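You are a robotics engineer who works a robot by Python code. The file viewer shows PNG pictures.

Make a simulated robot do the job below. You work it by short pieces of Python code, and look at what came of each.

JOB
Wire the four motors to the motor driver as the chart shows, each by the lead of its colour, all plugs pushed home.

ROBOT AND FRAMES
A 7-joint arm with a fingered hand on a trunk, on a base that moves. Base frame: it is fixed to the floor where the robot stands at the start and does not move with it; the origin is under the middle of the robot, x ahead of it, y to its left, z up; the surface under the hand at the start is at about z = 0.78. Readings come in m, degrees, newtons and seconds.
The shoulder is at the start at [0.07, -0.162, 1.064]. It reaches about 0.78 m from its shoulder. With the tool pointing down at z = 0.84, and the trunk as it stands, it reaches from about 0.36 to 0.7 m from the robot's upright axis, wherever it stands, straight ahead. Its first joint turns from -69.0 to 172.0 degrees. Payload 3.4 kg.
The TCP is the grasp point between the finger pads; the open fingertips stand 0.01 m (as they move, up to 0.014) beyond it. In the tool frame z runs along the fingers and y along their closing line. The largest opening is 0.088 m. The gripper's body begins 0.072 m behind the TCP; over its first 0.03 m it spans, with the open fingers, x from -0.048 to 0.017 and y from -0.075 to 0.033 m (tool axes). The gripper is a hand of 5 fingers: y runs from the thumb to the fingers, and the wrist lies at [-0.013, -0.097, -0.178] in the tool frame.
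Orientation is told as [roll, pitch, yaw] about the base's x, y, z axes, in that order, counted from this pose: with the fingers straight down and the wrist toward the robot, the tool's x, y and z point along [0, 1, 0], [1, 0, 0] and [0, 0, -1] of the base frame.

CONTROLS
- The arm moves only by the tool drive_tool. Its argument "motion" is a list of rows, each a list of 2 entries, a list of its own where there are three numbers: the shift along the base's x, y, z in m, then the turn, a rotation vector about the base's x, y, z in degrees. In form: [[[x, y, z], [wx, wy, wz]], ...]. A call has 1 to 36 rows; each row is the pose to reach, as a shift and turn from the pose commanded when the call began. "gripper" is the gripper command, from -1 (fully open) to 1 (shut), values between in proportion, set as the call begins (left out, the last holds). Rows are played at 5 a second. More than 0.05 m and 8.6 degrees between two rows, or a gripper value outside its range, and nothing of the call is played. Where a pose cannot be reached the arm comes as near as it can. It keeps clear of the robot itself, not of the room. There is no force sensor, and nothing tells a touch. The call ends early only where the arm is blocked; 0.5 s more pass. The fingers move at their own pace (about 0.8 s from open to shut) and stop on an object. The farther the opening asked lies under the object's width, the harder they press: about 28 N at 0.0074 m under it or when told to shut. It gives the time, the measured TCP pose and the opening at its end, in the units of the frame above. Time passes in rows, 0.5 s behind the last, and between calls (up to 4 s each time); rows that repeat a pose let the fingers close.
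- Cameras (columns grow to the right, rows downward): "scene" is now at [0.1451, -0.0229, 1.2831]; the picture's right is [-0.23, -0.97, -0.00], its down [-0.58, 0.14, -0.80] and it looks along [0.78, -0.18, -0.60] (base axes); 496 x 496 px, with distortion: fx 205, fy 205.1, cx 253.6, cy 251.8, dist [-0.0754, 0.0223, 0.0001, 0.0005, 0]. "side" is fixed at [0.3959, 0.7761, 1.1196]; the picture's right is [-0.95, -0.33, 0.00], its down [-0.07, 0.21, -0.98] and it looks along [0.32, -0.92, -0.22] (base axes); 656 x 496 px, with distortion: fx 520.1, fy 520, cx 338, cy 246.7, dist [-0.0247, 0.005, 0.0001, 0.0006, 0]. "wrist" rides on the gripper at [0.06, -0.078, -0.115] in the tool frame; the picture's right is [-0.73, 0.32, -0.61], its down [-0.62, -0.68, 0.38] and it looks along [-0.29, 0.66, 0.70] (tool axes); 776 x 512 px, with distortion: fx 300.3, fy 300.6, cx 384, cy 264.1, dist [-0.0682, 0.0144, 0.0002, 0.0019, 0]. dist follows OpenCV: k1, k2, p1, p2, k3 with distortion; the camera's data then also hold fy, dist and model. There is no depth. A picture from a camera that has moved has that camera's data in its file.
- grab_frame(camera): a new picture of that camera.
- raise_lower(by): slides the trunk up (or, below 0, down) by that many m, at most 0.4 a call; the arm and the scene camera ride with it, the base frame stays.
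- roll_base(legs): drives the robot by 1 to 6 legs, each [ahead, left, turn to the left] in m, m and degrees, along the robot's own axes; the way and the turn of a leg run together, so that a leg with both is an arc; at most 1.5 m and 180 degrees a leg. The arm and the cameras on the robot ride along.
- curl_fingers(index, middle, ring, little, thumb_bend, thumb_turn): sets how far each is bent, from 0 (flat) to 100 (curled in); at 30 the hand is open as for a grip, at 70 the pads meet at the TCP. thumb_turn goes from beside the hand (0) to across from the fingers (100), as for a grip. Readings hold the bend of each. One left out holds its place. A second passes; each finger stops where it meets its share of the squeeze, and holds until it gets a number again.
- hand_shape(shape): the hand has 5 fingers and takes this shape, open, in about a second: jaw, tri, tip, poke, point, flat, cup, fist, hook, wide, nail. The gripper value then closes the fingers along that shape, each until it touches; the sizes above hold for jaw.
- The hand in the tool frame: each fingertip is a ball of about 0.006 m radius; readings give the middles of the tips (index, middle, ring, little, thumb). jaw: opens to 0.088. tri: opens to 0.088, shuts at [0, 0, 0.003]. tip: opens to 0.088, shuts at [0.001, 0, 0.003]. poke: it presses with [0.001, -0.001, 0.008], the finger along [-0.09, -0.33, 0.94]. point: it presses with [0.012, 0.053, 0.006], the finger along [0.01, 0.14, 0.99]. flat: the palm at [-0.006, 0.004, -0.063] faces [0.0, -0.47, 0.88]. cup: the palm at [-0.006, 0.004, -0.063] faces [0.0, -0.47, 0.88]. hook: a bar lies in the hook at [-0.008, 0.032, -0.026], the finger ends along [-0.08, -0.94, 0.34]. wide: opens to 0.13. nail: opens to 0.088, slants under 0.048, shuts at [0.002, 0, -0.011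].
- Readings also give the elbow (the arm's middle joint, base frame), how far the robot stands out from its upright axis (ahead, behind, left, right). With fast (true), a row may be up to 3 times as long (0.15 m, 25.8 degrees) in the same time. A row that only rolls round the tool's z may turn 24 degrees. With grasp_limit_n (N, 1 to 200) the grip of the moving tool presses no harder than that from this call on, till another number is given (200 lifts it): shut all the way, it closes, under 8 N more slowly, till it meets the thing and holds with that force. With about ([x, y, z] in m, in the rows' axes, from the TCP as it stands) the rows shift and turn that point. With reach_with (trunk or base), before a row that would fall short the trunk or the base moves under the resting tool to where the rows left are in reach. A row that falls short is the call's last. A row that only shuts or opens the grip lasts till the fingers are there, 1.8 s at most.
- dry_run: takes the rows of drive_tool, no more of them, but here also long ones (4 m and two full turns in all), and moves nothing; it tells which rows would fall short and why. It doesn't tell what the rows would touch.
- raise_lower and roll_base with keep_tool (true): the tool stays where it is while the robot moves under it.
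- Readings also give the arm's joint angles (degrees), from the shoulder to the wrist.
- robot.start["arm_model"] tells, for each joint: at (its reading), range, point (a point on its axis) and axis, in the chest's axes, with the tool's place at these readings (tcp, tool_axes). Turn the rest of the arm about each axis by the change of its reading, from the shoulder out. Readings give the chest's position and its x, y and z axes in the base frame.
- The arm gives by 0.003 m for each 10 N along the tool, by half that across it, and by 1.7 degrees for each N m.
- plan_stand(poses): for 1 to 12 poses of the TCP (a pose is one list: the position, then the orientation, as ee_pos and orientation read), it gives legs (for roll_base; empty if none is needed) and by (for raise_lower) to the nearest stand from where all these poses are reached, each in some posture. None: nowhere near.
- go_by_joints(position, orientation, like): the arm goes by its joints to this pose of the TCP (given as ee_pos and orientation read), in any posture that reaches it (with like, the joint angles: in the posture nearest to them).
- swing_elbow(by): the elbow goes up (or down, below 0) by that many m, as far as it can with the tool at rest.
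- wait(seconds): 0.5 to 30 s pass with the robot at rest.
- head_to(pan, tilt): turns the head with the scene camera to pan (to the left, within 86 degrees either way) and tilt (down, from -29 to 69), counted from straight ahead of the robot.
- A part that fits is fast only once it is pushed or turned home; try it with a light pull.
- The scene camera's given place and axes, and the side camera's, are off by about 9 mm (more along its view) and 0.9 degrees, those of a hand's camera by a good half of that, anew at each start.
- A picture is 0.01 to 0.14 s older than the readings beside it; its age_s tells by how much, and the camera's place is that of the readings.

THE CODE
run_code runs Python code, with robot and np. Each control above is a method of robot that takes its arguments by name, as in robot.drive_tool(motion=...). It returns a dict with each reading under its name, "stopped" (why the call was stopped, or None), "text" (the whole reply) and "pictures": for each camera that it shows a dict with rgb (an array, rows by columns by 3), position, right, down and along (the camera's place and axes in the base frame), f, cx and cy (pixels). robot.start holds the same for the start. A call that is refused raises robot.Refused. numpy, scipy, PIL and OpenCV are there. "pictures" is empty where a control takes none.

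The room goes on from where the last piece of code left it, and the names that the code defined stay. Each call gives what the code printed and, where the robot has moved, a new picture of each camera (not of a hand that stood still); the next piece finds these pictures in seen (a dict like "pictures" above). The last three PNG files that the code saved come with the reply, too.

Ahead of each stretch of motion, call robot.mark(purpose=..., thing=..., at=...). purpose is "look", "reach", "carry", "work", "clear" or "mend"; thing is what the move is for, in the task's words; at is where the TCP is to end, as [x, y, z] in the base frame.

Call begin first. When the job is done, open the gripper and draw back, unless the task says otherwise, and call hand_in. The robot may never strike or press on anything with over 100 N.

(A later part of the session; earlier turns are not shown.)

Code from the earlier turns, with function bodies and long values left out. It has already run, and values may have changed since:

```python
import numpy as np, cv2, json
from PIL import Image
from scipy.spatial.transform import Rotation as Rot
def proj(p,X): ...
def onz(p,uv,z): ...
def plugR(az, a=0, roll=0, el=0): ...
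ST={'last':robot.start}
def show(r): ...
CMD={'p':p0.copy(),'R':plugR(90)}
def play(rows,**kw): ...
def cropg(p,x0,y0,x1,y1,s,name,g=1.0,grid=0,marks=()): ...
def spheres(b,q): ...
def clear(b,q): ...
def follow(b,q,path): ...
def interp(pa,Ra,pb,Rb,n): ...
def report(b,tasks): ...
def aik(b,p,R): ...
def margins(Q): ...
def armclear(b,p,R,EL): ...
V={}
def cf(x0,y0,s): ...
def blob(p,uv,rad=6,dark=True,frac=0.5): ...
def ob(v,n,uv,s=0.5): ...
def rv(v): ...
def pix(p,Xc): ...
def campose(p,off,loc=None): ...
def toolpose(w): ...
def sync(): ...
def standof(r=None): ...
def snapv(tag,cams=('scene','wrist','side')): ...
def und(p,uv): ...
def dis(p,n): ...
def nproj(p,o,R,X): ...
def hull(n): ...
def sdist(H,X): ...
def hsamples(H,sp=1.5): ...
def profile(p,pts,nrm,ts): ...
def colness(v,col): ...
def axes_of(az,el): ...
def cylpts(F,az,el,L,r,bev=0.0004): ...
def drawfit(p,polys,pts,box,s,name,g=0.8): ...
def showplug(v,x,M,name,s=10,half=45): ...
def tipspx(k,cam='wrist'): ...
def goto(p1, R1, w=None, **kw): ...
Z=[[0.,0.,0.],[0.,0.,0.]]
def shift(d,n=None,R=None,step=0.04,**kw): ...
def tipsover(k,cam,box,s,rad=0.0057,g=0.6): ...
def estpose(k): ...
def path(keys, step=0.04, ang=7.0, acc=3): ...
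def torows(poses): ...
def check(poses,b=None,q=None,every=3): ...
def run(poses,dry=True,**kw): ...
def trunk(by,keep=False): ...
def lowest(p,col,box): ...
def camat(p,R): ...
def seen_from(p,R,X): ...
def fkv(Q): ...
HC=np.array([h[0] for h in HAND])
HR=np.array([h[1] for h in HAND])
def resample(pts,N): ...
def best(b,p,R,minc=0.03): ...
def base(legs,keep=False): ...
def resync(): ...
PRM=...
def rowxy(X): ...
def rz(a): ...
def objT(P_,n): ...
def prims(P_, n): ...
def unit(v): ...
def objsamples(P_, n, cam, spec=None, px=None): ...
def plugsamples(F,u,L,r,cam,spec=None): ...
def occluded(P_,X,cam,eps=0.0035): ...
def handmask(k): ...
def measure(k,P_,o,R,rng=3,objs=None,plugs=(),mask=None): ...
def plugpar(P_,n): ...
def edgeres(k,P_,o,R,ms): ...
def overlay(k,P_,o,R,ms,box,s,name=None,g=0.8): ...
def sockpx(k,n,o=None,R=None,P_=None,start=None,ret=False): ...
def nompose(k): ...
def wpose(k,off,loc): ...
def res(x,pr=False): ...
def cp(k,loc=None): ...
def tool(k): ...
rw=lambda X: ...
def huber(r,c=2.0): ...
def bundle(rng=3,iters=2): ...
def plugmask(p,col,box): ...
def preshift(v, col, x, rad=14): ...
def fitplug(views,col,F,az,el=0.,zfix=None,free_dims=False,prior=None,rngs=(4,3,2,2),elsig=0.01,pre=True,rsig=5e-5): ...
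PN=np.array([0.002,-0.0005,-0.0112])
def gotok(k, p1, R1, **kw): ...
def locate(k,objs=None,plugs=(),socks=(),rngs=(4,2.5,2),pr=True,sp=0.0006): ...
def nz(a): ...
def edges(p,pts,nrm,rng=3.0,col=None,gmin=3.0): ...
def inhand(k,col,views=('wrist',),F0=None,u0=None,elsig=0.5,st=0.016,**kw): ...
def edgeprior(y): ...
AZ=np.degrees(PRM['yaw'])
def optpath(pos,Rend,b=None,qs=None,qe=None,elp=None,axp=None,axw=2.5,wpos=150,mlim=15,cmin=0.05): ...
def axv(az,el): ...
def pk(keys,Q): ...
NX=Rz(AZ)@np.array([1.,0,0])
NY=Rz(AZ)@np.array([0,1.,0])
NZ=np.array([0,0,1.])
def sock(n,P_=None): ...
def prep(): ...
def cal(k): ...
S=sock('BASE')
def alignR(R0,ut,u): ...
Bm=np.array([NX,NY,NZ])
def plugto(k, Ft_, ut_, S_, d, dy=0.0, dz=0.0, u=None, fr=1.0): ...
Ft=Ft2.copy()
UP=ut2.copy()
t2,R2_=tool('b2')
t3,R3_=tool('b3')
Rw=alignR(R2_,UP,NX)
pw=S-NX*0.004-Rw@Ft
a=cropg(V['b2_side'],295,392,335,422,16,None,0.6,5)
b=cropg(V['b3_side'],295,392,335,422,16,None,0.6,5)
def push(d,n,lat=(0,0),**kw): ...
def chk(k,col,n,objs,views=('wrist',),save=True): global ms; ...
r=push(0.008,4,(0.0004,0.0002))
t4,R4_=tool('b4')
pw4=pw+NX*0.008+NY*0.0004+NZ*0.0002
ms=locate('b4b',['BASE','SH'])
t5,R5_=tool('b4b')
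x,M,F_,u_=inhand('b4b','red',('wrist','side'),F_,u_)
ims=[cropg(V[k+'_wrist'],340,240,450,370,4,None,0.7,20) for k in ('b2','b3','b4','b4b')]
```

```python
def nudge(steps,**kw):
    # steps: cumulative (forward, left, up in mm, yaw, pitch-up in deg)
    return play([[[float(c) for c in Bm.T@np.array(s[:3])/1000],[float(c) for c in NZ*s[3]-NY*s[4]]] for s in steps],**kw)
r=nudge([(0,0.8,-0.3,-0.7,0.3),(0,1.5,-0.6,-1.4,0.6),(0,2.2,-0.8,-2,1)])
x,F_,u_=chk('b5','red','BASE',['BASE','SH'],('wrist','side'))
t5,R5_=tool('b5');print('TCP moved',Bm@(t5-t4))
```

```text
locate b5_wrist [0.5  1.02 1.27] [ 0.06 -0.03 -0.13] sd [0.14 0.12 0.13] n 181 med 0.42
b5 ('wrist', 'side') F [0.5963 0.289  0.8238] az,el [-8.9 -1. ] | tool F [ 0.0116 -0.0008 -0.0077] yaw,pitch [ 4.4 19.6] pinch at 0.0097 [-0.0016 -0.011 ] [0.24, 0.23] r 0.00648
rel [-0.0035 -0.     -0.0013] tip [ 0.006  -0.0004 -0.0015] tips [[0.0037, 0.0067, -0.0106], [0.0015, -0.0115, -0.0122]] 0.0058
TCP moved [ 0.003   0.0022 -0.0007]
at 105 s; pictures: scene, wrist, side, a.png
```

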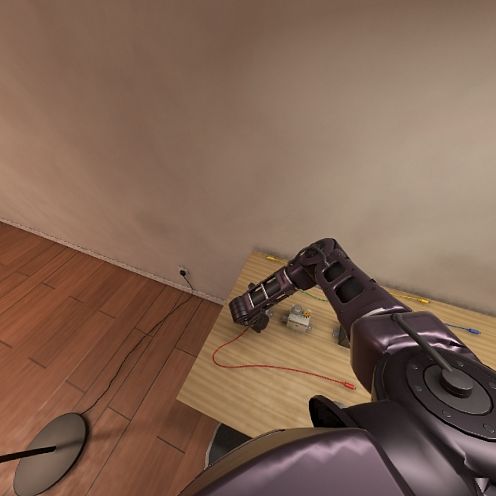

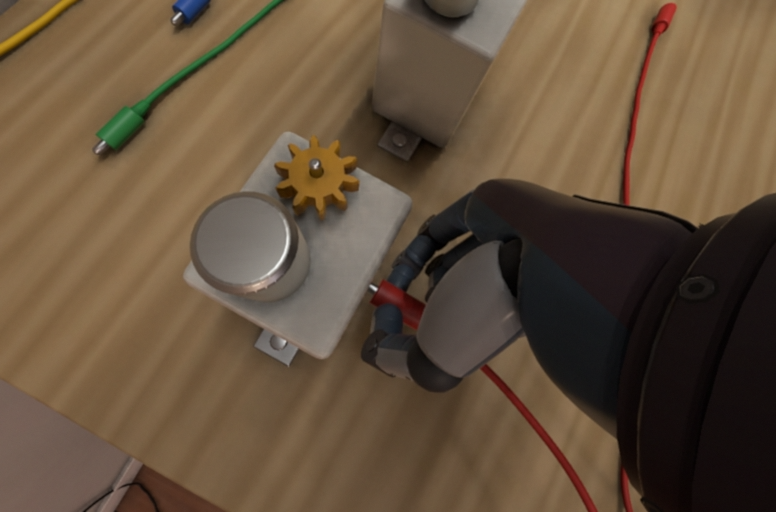

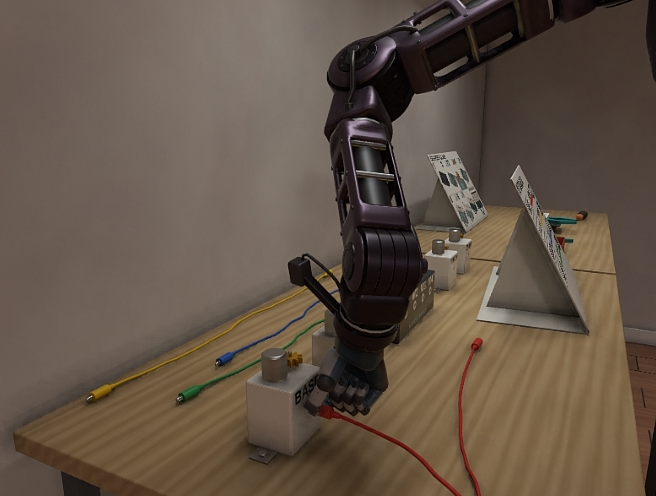

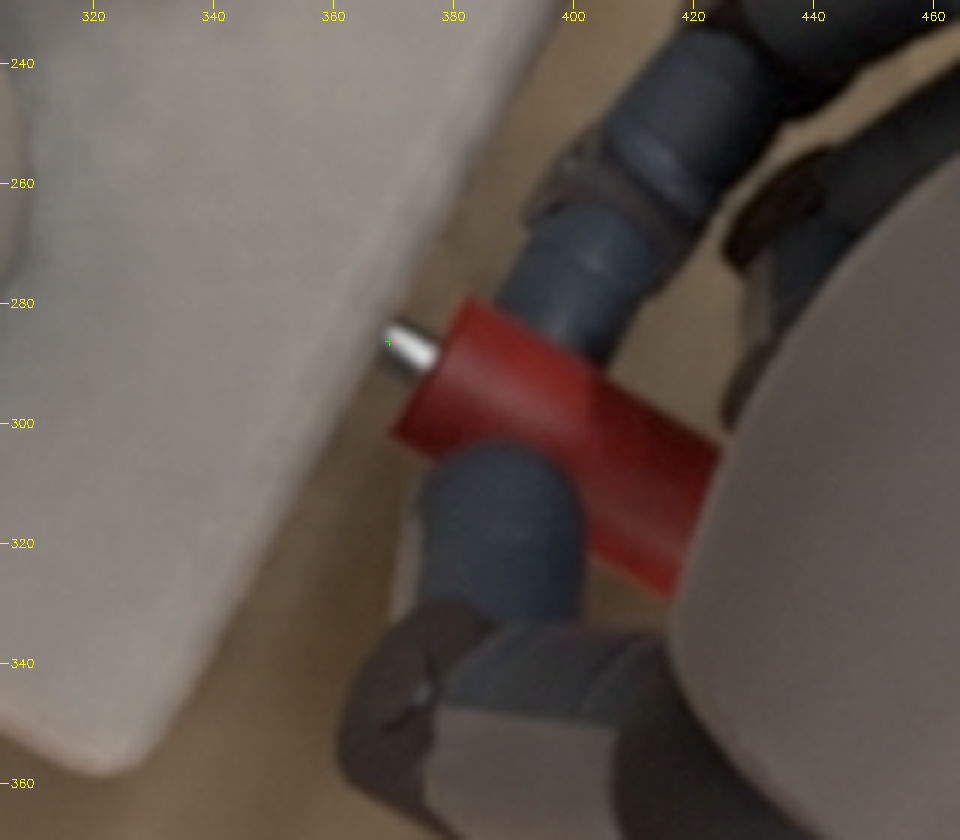

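```python
robot.mark(purpose='mend',thing='red lead',at=[float(v) for v in t5-NX*0.009])
r=nudge([(-1.5,-0.2,0,0,0),(-4,-0.5,0,0.3,0),(-7,-0.7,0,0.6,0),(-10,-0.7,0,0.6,0)],grasp_limit_n=2)
Ft=F_+np.array([0.004,0,0.0015])
x,F_,u_=chk('b6','red','BASE',['BASE','SH'],('wrist','side'))
t6,R6_=tool('b6');print('TCP moved',Bm@(t6-t5))
```

```text
locate b6_wrist [0.38 0.12 0.17] [-0.01  0.02 -0.1 ] sd [0.14 0.12 0.13] n 183 med 0.42
b6 ('wrist', 'side') F [0.5961 0.2892 0.8237] az,el [-10.9  -2.6] | tool F [ 0.0164 -0.     -0.0056] yaw,pitch [ 7.7 19.5] pinch at 0.0149 [-0.002  -0.0105] [0.18, 0.27] r 0.00646
rel [-0.0036  0.0002 -0.0015] tip [ 0.0058 -0.0006 -0.0019] tips [[0.0033, 0.0066, -0.0104], [0.0043, -0.0136, -0.011]] 0.006
TCP moved [-0.0054  0.0003  0.0004]
at 106 s; pictures: scene, wrist, side, a.png
```

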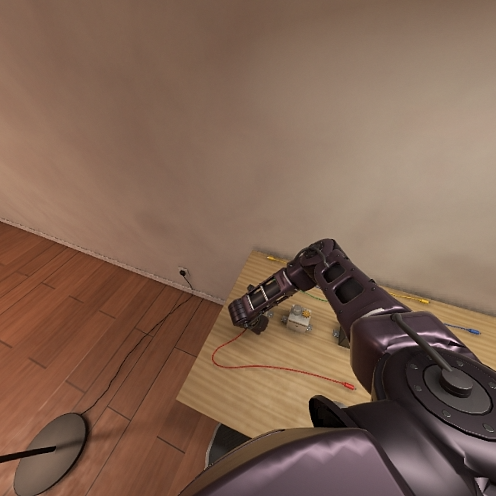

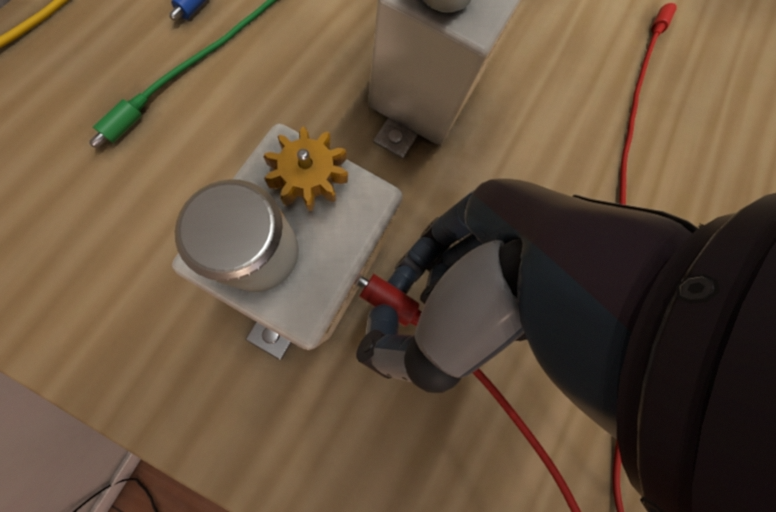

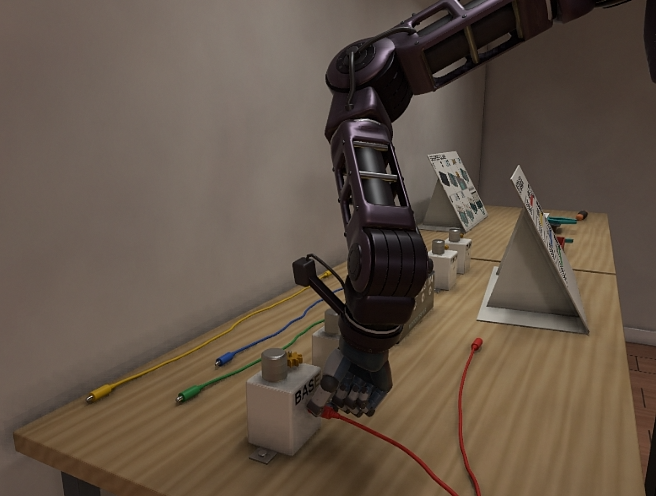

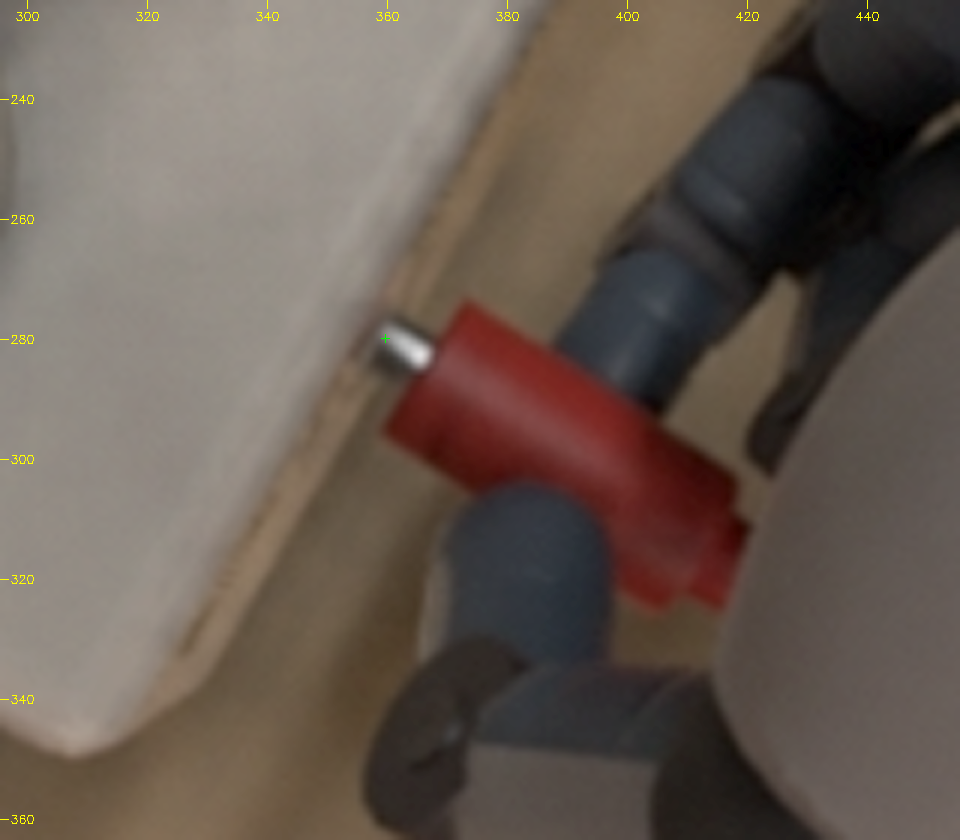

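```python
robot.mark(purpose='work',thing='red lead',at=[float(v) for v in t6+NX*0.006])
r=nudge([(1.5,0,-0.2,0,0),(3,0,-0.4,0,0),(4,0,-0.5,0,0),(6,0,-0.5,0,0),(8,0,-0.5,0,0),(10,0,-0.5,0,0),(11.5,0,-0.5,0,0)],grasp_limit_n=22)
Ft=F_-np.array([0.002,0,0.001])
x,F_,u_=chk('b7','red','BASE',['BASE','SH'],('wrist','side'))
t7,R7_=tool('b7');print('TCP moved',Bm@(t7-t6))
```

```text
locate b7_wrist [ 0.46  0.27 -0.67] [ 0.03  0.01 -0.21] sd [0.14 0.11 0.12] n 195 med 0.49
b7 ('wrist', 'side') F [0.597  0.2884 0.8235] az,el [-6.4 -0.6] | tool F [ 0.0131 -0.0004 -0.0071] yaw,pitch [ 2.8 20. ] pinch at 0.0113 [-0.001 -0.011] [0.32, 0.28] r 0.00645
rel [-0.0027 -0.0005 -0.0017] tip [ 0.0068 -0.0005 -0.0018] tips [[0.0033, 0.0066, -0.0104], [0.0008, -0.011, -0.0123]] 0.0052
TCP moved [ 0.0045 -0.0007 -0.0006]
at 108 s; pictures: scene, wrist, side, a.png
```

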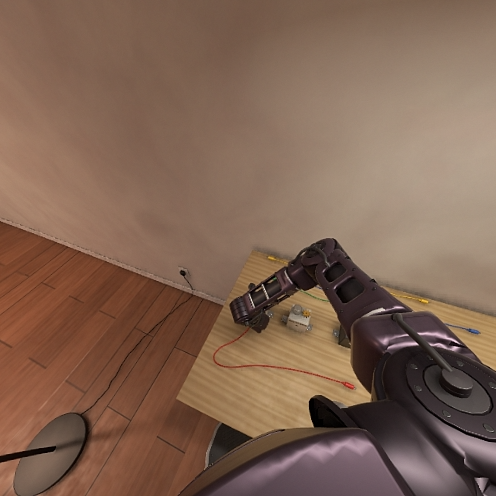

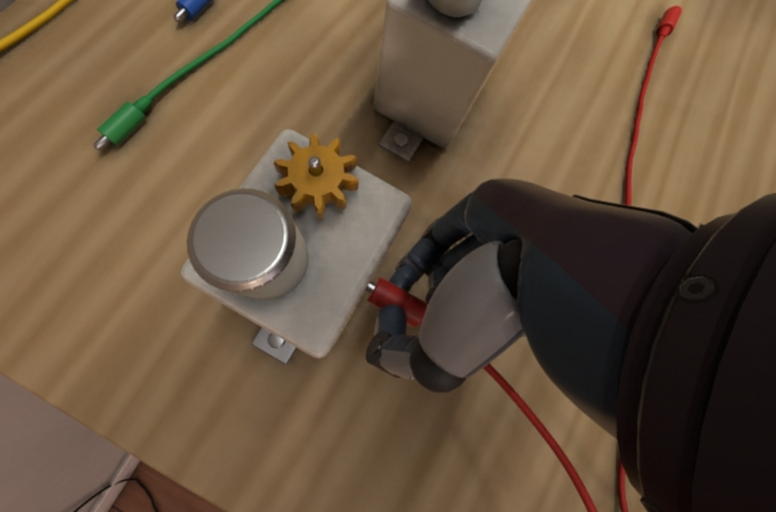

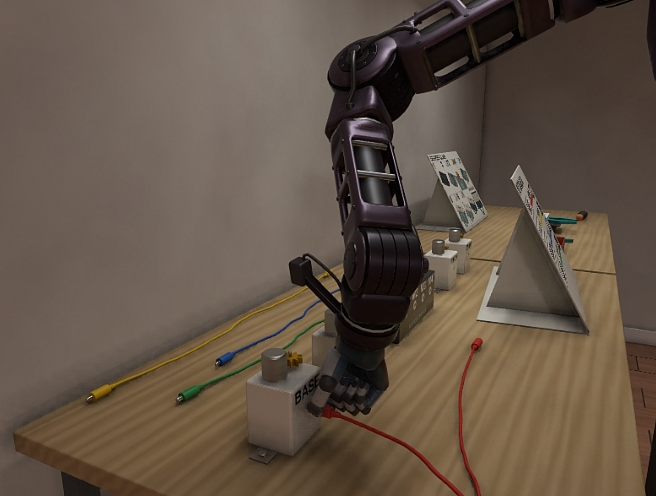

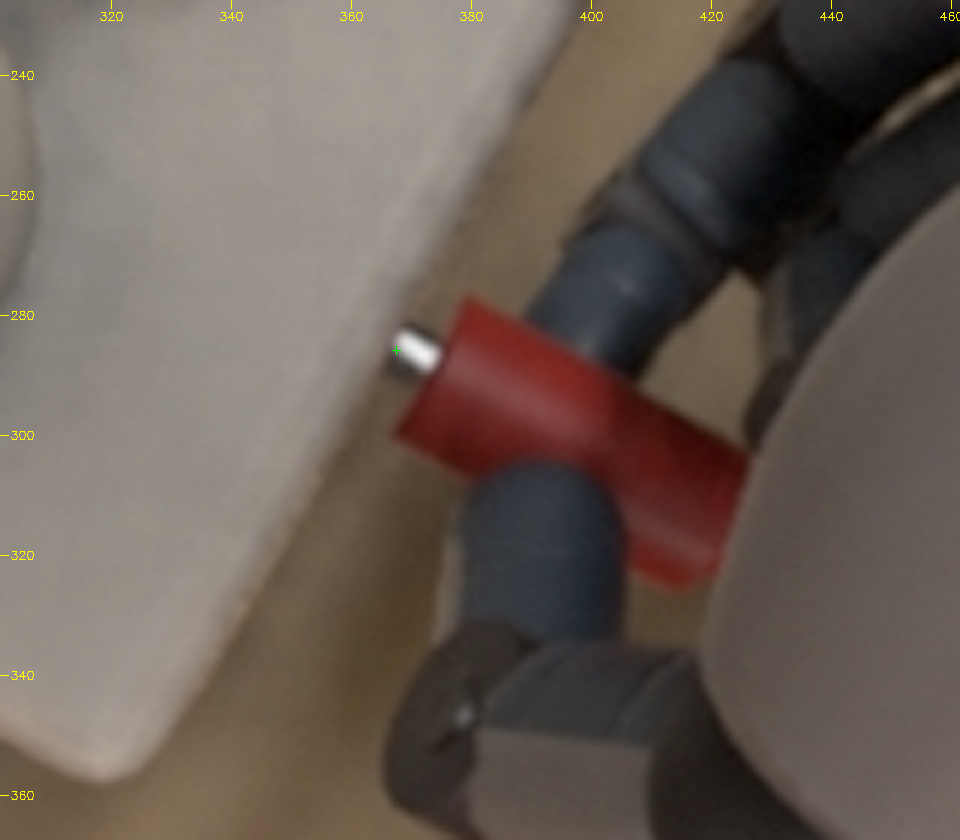

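```python
r=nudge([(1.7,0,0,0,0),(3.4,0,0,0,0),(5,0,0,0,0)])
Ft=F_.copy()
x,F_,u_=chk('b8','red','BASE',['BASE','SH'],('wrist','side'))
t8,R8_=tool('b8');print('TCP moved',Bm@(t8-t7))
```

```text
locate b8_wrist [ 0.27 -0.    0.07] [ 0.02 -0.01 -0.1 ] sd [0.13 0.11 0.13] n 196 med 0.46
b8 ('wrist', 'side') F [0.5996 0.2879 0.8224] az,el [-6.4 -1.8] | tool F [ 0.0123  0.0002 -0.0069] yaw,pitch [ 3.4 20.9] pinch at 0.0105 [-0.0004 -0.0106] [0.2, 0.41] r 0.00645
rel [-0.0001 -0.0007 -0.0028] tip [ 0.0094 -0.0007 -0.0031] tips [[0.0033, 0.0066, -0.0104], [0.0003, -0.0116, -0.0122]] 0.0053
TCP moved [ 0.0033  0.0001 -0.0003]
at 109 s; pictures: scene, wrist, side, a.png
```

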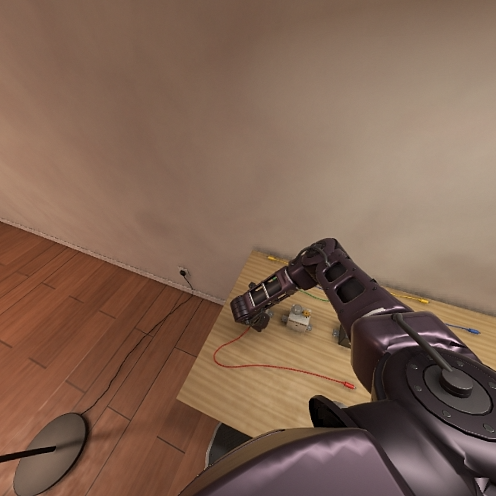

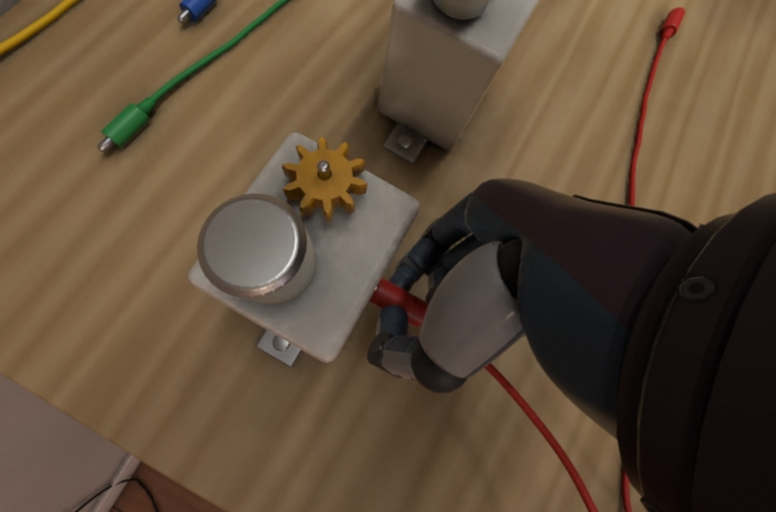

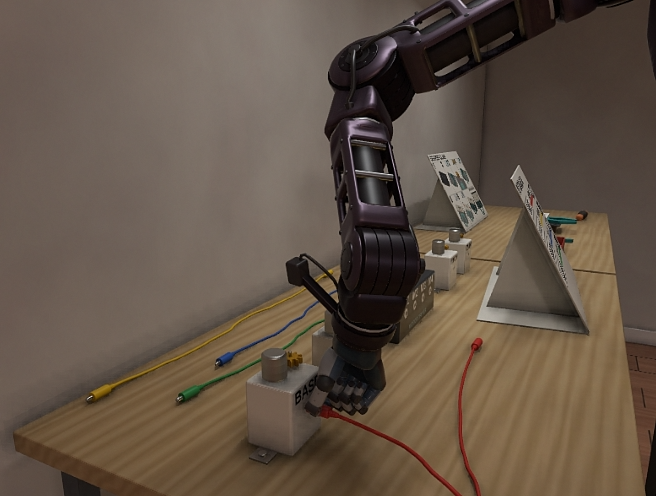

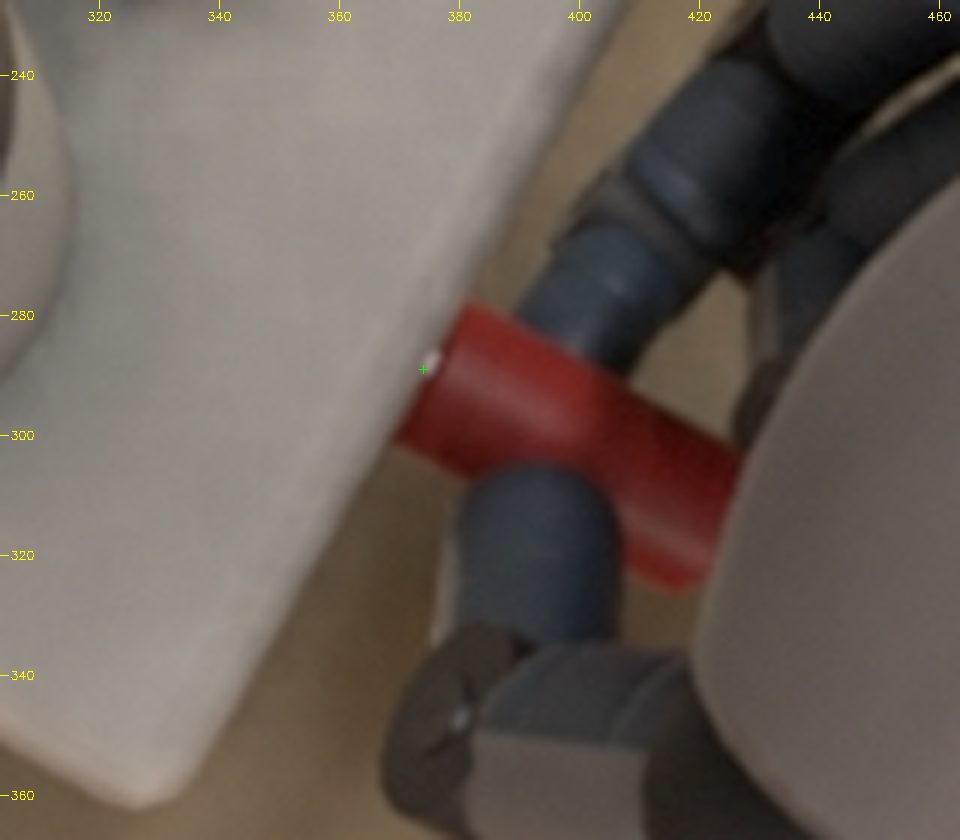

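```python
r=nudge([(1.7,0,0.2,0,0),(3.2,0,0.4,0,0)])
Ft=F_.copy()
x,F_,u_=chk('b9','red','BASE',['BASE','SH'],('wrist','side'))
t9,R9_=tool('b9');print('TCP moved',Bm@(t9-t8))
cropg(V['b9_side'],285,385,345,430,14,'/tmp/b.png',0.6,5);
```

```text
locate b9_wrist [ 0.77 -0.08  0.84] [ 0.06  0.03 -0.09] sd [0.13 0.12 0.13] n 180 med 0.4
b9 ('wrist', 'side') F [0.5988 0.2877 0.8208] az,el [ -7.8 -11.9] | tool F [ 0.0104  0.0015 -0.0056] yaw,pitch [ 9.4 28.6] pinch at 0.0091 [ 0.   -0.01] [0.17, 0.46] r 0.00647
rel [-0.0008 -0.001  -0.0044] tip [ 0.0085 -0.0012 -0.0063] tips [[0.0033, 0.0066, -0.0104], [0.0008, -0.011, -0.0126]] 0.0054
TCP moved [0.0005 0.0001 0.0007]
at 110 s; pictures: scene, wrist, side, a.png, b.png
```

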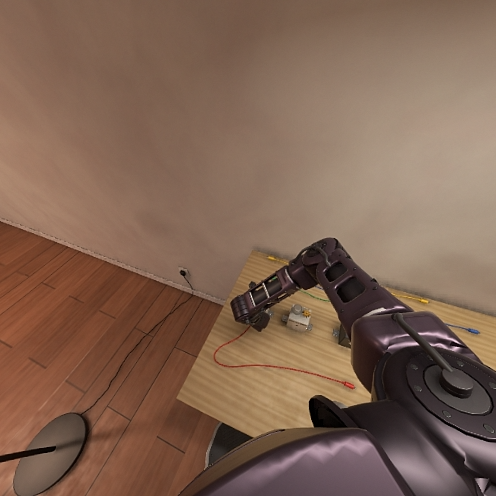

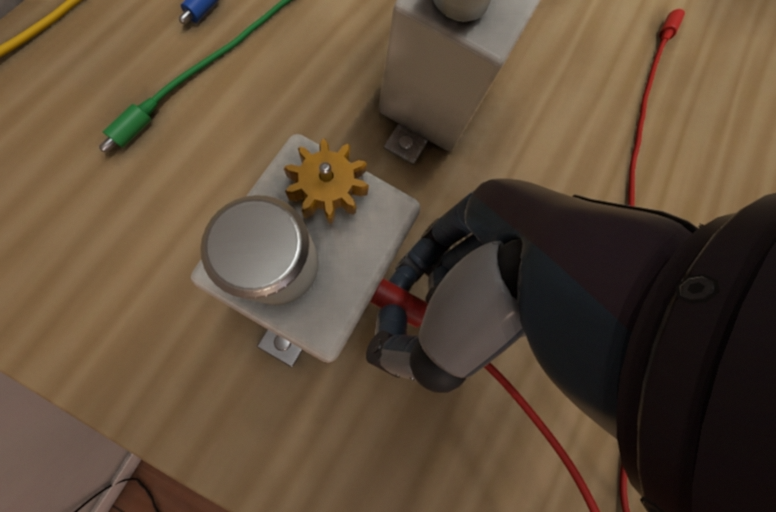

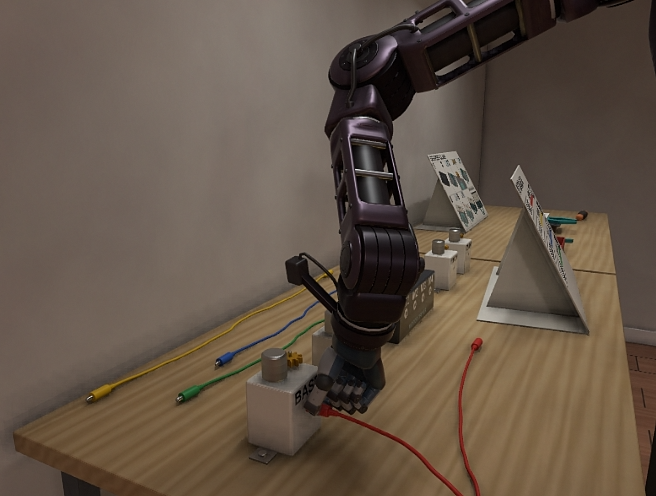

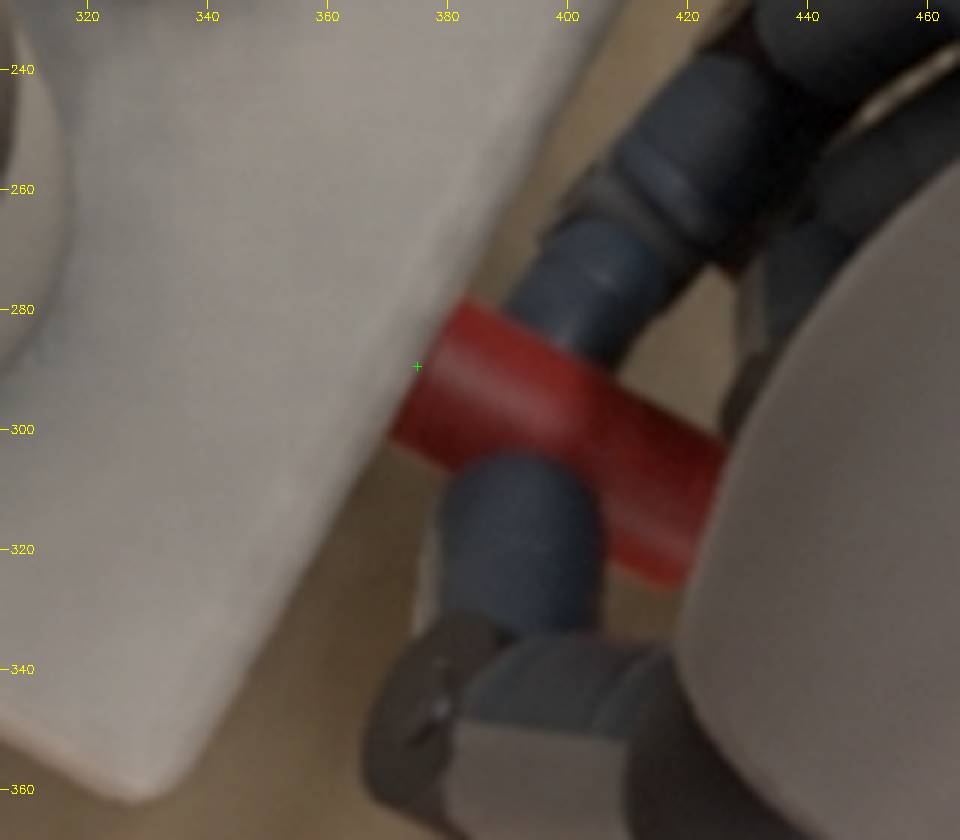

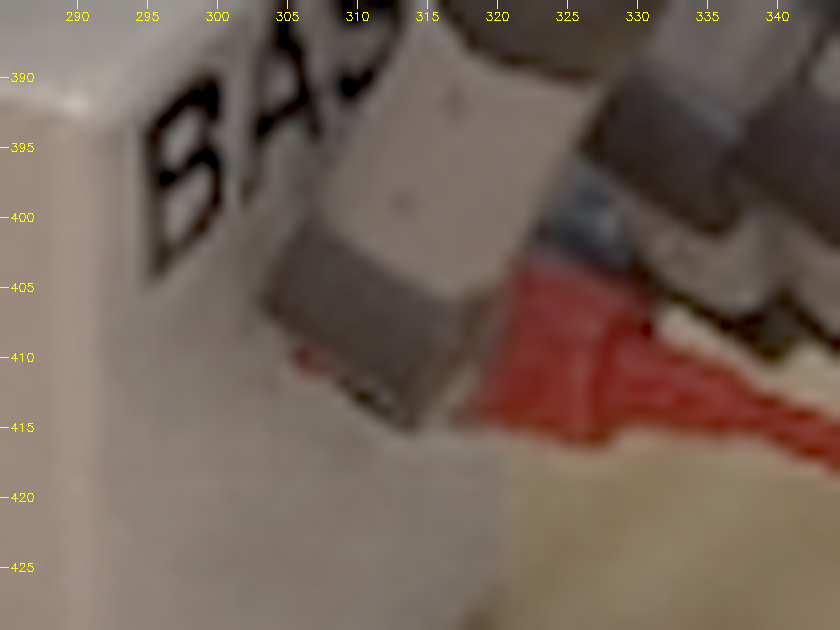

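```python
w=cal('b9_wrist');F0=onz(w,(681,10),0.7865);B0=onz(w,(669,33),0.7865);print(F0,B0)
s_=cal('b9_side');print(onz(s_,(479,340),0.7865),onz(s_,(476,349),0.7865))
x,M,rm=fitplug(['b9_wrist','b9_side'],'red',F0,np.arctan2(*(F0-B0)[[1,0]]),zfix=0.7865);print(x[:3],np.degrees(x[3]),rm)
a=showplug('b9_wrist',x,M[0],None,s=8,half=30) if False else None
cropg(V['b9_wrist'],620,0,730,90,8,'/tmp/a.png',0.8,10,[proj(w,x[:3])]);
print(HC,HR)
XP=x.copy()
for a_ in (5,10):
  for roll in (-5,0,5,10,15,20):
    R=plugR(np.degrees(x[3]),a_,roll);u=axes_of(x[3],0)[0];p=x[:3]-u*0.0175-R@PN
    b1_=best(standof(),p,R)
    R2=plugR(AZ,a_,roll);p2=sock('M3')-NX*0.0175-R2@PN;b2_=best(standof(),p2,R2);b3_=best(standof(),p2-NX*0.05,R2)
    print(a_,roll,[None if b is None else (round(b[0]),b[1].round(0).tolist(),round(b[3],3)) for b in (b1_,b2_,b3_)])
```

```text
[ 0.4365 -0.0719  0.7865] [ 0.4439 -0.036   0.7865]
[ 0.4411 -0.0666  0.7865] [ 0.4426 -0.0271  0.7865]
[ 0.4413 -0.0603  0.7865] -100.39279406524854 [0.09, 0.31]
[[-0.013 -0.063 -0.134]
 [-0.013 -0.045 -0.11 ]
 [-0.005 -0.01  -0.085]
 [-0.025 -0.01  -0.085]
 [ 0.     0.02  -0.06 ]
 [-0.032  0.015 -0.06 ]
 [-0.035  0.025 -0.03 ]
 [-0.036  0.02  -0.01 ]
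 [ 0.003  0.022 -0.03 ]
 [ 0.    -0.03  -0.06 ]
 [ 0.    -0.025 -0.03 ]
 [ 0.064 -0.086 -0.125]] [0.045 0.04  0.022 0.022 0.018 0.018 0.012 0.01  0.012 0.018 0.012 0.024]
5 -5 [(37, [32.0, 67.0, -110.0, 82.0, -56.0, 44.0, 34.0], np.float64(0.118)), (16, [41.0, 73.0, -122.0, 99.0, -136.0, 65.0, 18.0], np.float64(0.109)), (14, [41.0, 71.0, -128.0, 106.0, -141.0, 67.0, 30.0], np.float64(0.094))]
5 0 [(40, [25.0, 70.0, -100.0, 87.0, -69.0, 41.0, 43.0], np.float64(0.106)), (22, [42.0, 76.0, -123.0, 101.0, -138.0, 59.0, 19.0], np.float64(0.1)), (18, [42.0, 74.0, -129.0, 107.0, -145.0, 62.0, 31.0], np.float64(0.083))]
5 5 [(45, [23.0, 71.0, -99.0, 92.0, -79.0, 36.0, 53.0], np.float64(0.102)), (23, [43.0, 78.0, -124.0, 101.0, -141.0, 53.0, 19.0], np.float64(0.091)), (15, [42.0, 76.0, -131.0, 108.0, -149.0, 56.0, 32.0], np.float64(0.072))]
5 10 [(48, [21.0, 72.0, -98.0, 96.0, -92.0, 33.0, 65.0], np.float64(0.096)), (20, [5.0, 82.0, -82.0, 102.0, -144.0, 51.0, 13.0], np.float64(0.074)), (11, [-8.0, 81.0, -74.0, 109.0, -153.0, 55.0, 23.0], np.float64(0.05))]
5 15 [(44, [19.0, 73.0, -96.0, 100.0, -106.0, 31.0, 79.0], np.float64(0.09)), (19, [-7.0, 84.0, -71.0, 101.0, -145.0, 44.0, 13.0], np.float64(0.066)), (8, [-21.0, 82.0, -62.0, 108.0, -156.0, 48.0, 24.0], np.float64(0.04))]
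5 20 [(41, [17.0, 73.0, -95.0, 103.0, -122.0, 30.0, 94.0], np.float64(0.084)), (15, [9.0, 85.0, -91.0, 101.0, -149.0, 35.0, 19.0], np.float64(0.058)), (1, [17.0, 84.0, -107.0, 107.0, -163.0, 39.0, 36.0], np.float64(0.031))]
10 -5 [(34, [34.0, 66.0, -110.0, 82.0, -61.0, 47.0, 42.0], np.float64(0.125)), (16, [46.0, 71.0, -130.0, 101.0, -140.0, 65.0, 28.0], np.float64(0.107)), (12, [44.0, 68.0, -135.0, 107.0, -145.0, 68.0, 40.0], np.float64(0.094))]
10 0 [(37, [33.0, 68.0, -110.0, 87.0, -69.0, 42.0, 50.0], np.float64(0.121)), (19, [39.0, 75.0, -121.0, 102.0, -144.0, 62.0, 26.0], np.float64(0.093)), (14, [38.0, 73.0, -127.0, 108.0, -150.0, 65.0, 38.0], np.float64(0.078))]
10 5 [(41, [26.0, 70.0, -100.0, 92.0, -83.0, 40.0, 61.0], np.float64(0.109)), (16, [39.0, 78.0, -121.0, 103.0, -148.0, 56.0, 28.0], np.float64(0.083)), (9, [38.0, 75.0, -128.0, 109.0, -155.0, 60.0, 40.0], np.float64(0.067))]
10 10 [(44, [24.0, 71.0, -99.0, 96.0, -94.0, 37.0, 72.0], np.float64(0.104)), (13, [2.0, 81.0, -80.0, 103.0, -151.0, 53.0, 22.0], np.float64(0.066)), (5, [-9.0, 80.0, -75.0, 110.0, -159.0, 58.0, 31.0], np.float64(0.045))]
10 15 [(45, [22.0, 71.0, -98.0, 99.0, -108.0, 36.0, 85.0], np.float64(0.1)), (10, [-9.0, 83.0, -70.0, 103.0, -154.0, 46.0, 23.0], np.float64(0.057)), (1, [-20.0, 81.0, -65.0, 109.0, -163.0, 51.0, 33.0], np.float64(0.034))]
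10 20 [(41, [20.0, 72.0, -97.0, 103.0, -121.0, 36.0, 98.0], np.float64(0.095)), (5, [4.0, 85.0, -87.0, 102.0, -159.0, 38.0, 30.0], np.float64(0.05)), None]
at 110 s; pictures: a.png
```

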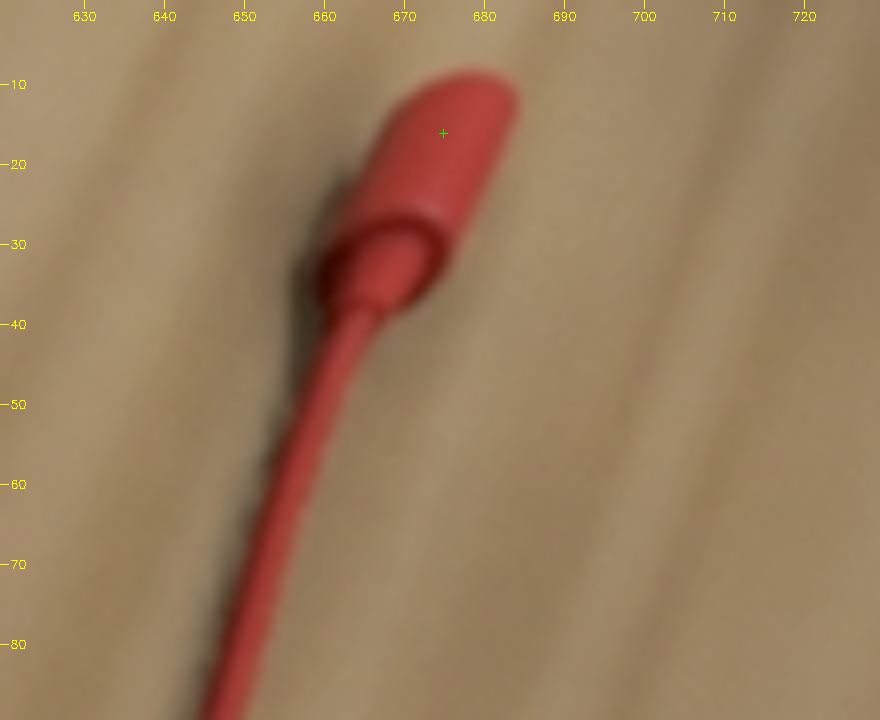

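```python
def pickpose(x,a,roll=0,s=0.0175):
    R=plugR(np.degrees(x[3]),a,roll);u=axes_of(x[3],0)[0];p=x[:3]-u*s-R@PN;return p,R
pg,Rg=pickpose(XP,8);print(pg)
robot.mark(purpose='clear',thing='red lead',at=[float(v) for v in t9-NX*0.02+NZ*0.04])
r=nudge([(-3,0,0,0,0),(-6.5,0,0,0,0),(-9.5,0,0,0,0)])
p0,R0=CMD['p'].copy(),CMD['R'].copy()
up=-R0[:,2]
keys=[(p0+up*0.022-NX*0.006,R0),(p0+up*0.05-NX*0.025,R0),(np.array([0.485,0.13,0.90]),plugR(-50,12,16)),(pg+[0,0.01,0.075],plugR(-96,8,1)),(pg+[0,0,0.035],Rg)]
poses=path(keys,step=0.045,ang=8)
print(len(poses));check(poses)
print(robot.dry_run(motion=torows(poses))['text'])
```

```text
[ 0.444  -0.0426  0.7751]
17
0 [0.582 0.288 0.825] [  64.   31. -120.   93. -130.   70.   49.] jump 4 el [0.58 0.12 1.19] (0.285, 'upper') n 24
3 [0.517 0.235 0.88 ] [  69.   36. -123.  117. -128.   80.   68.] jump 7 el [0.6  0.1  1.21] (0.285, 'upper') n 14
6 [0.496 0.171 0.897] [  74.   44. -128.  123. -115.   74.   81.] jump 4 el [0.61 0.06 1.24] (0.281, 'upper') n 14
9 [0.474 0.095 0.898] [  74.   58. -131.  125. -108.   65.   86.] jump 7 el [ 0.6  -0.01  1.25] (0.24, 'hand') n 14
12 [0.452 0.014 0.879] [  72.   73. -137.  120.  -98.   52.   76.] jump 6 el [ 0.57 -0.09  1.27] (0.177, 'hand') n 42
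15 [ 0.444 -0.04   0.823] [  59.   73. -138.  100.  -68.   36.   52.] jump 11 el [ 0.56 -0.1   1.25] (0.134, 'hand') n 52
16 [ 0.444 -0.043  0.81 ] [  54.   71. -134.   97.  -65.   35.   49.] jump 5 el [ 0.56 -0.1   1.24] (0.133, 'fore') n 56
every row is in reach
fingertips at the last pose, as now bent (base frame): [[0.438, -0.042, 0.819], [0.45, -0.029, 0.857], [0.454, -0.015, 0.86], [0.457, -0.005, 0.863], [0.456, -0.044, 0.821]]
at 111 s; pictures: scene, wrist, side
```

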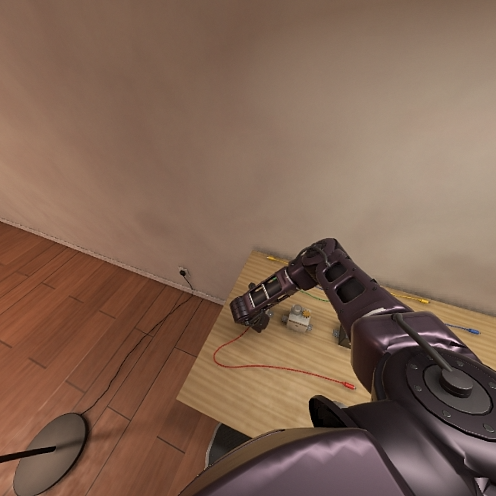

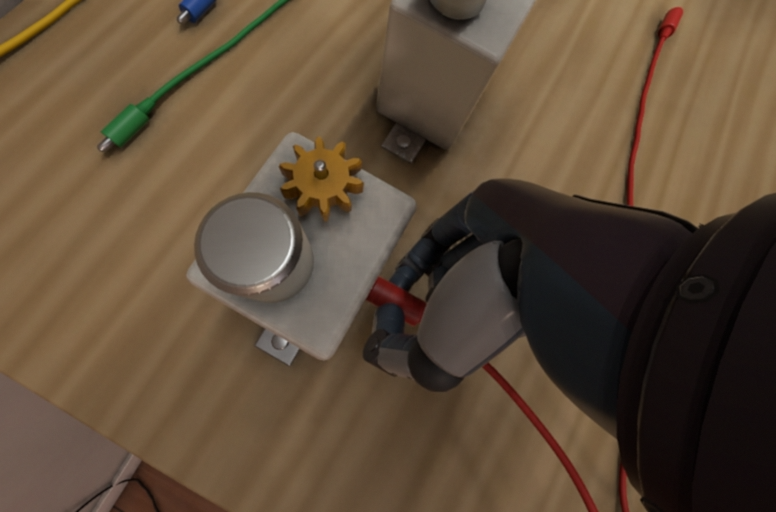

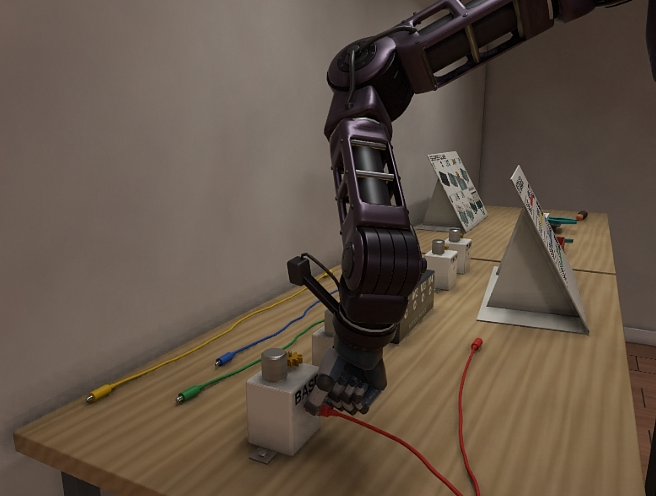

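```python
r=play([Z]+torows(poses[:3]),gripper=0.45)
robot.mark(purpose='reach',thing='red lead',at=[float(v) for v in pg])
snapv('b10')
r=run(poses[3:],dry=False);show(r)
snapv('r1');ms=locate('r1',['DRV','SH'])
x,M,rm=fitplug(['r1_wrist'],'red',XP[:3],XP[3],zfix=0.7865);print(x[:3],np.degrees(x[3]),rm);XP=x.copy()
showplug('r1_wrist',x,M[0],'/tmp/a.png',s=8)
ms=locate('b10',['BASE','SH'])
xb,Mb,rm=fitplug(['b10_wrist','r1_side'],'red',S,np.radians(AZ),elsig=0.5);print(Bm@(xb[:3]-S),np.degrees(xb[3:5]),rm)
showplug('b10_wrist',xb,Mb[0],'/tmp/b.png',s=8);cropg(V['r1_side'],285,385,345,430,14,'/tmp/c.png',0.6,5);
```

```text
stopped None
time_s 116.1
ee_pos [0.4454, -0.0424, 0.8101]
orientation [8.1, 0.1, 169.6]
gripper_width 0.0239
bend [70.0, 93.0, 95.0, 96.0, 50.0, 100.0]
fingertips [[0.0023, 0.0174, -0.0103], [-0.0069, -0.0025, -0.0396], [-0.0208, -0.0065, -0.046], [-0.0299, -0.0076, -0.0518], [0.0007, -0.0184, -0.0115]]
joint angles [44.7, 72.9, -121.8, 96.2, -69.4, 38.4, 51.5]
elbow [0.5458, -0.1064, 1.2355]
robot x, y, heading [0.1528, 0.1504, 39.4]
chest position [0.1538, 0.1484, 1.3255]
locate r1_wrist [0. 0. 0.] [0. 0. 0.] sd [0.6 0.6 0.6] n 0 med 0.0
[ 0.441  -0.0591  0.7865] -99.76633583346548 [0.09]
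locate b10_wrist [ 0.65 -0.02  0.67] [0.08 0.01 0.07] sd [0.19 0.17 0.12] n 269 med 0.29
[ 0.0004 -0.     -0.    ] [-6.1151  2.0061] [0.1, 0.15]
at 116 s; pictures: scene, wrist, side, a.png, b.png, c.png
```

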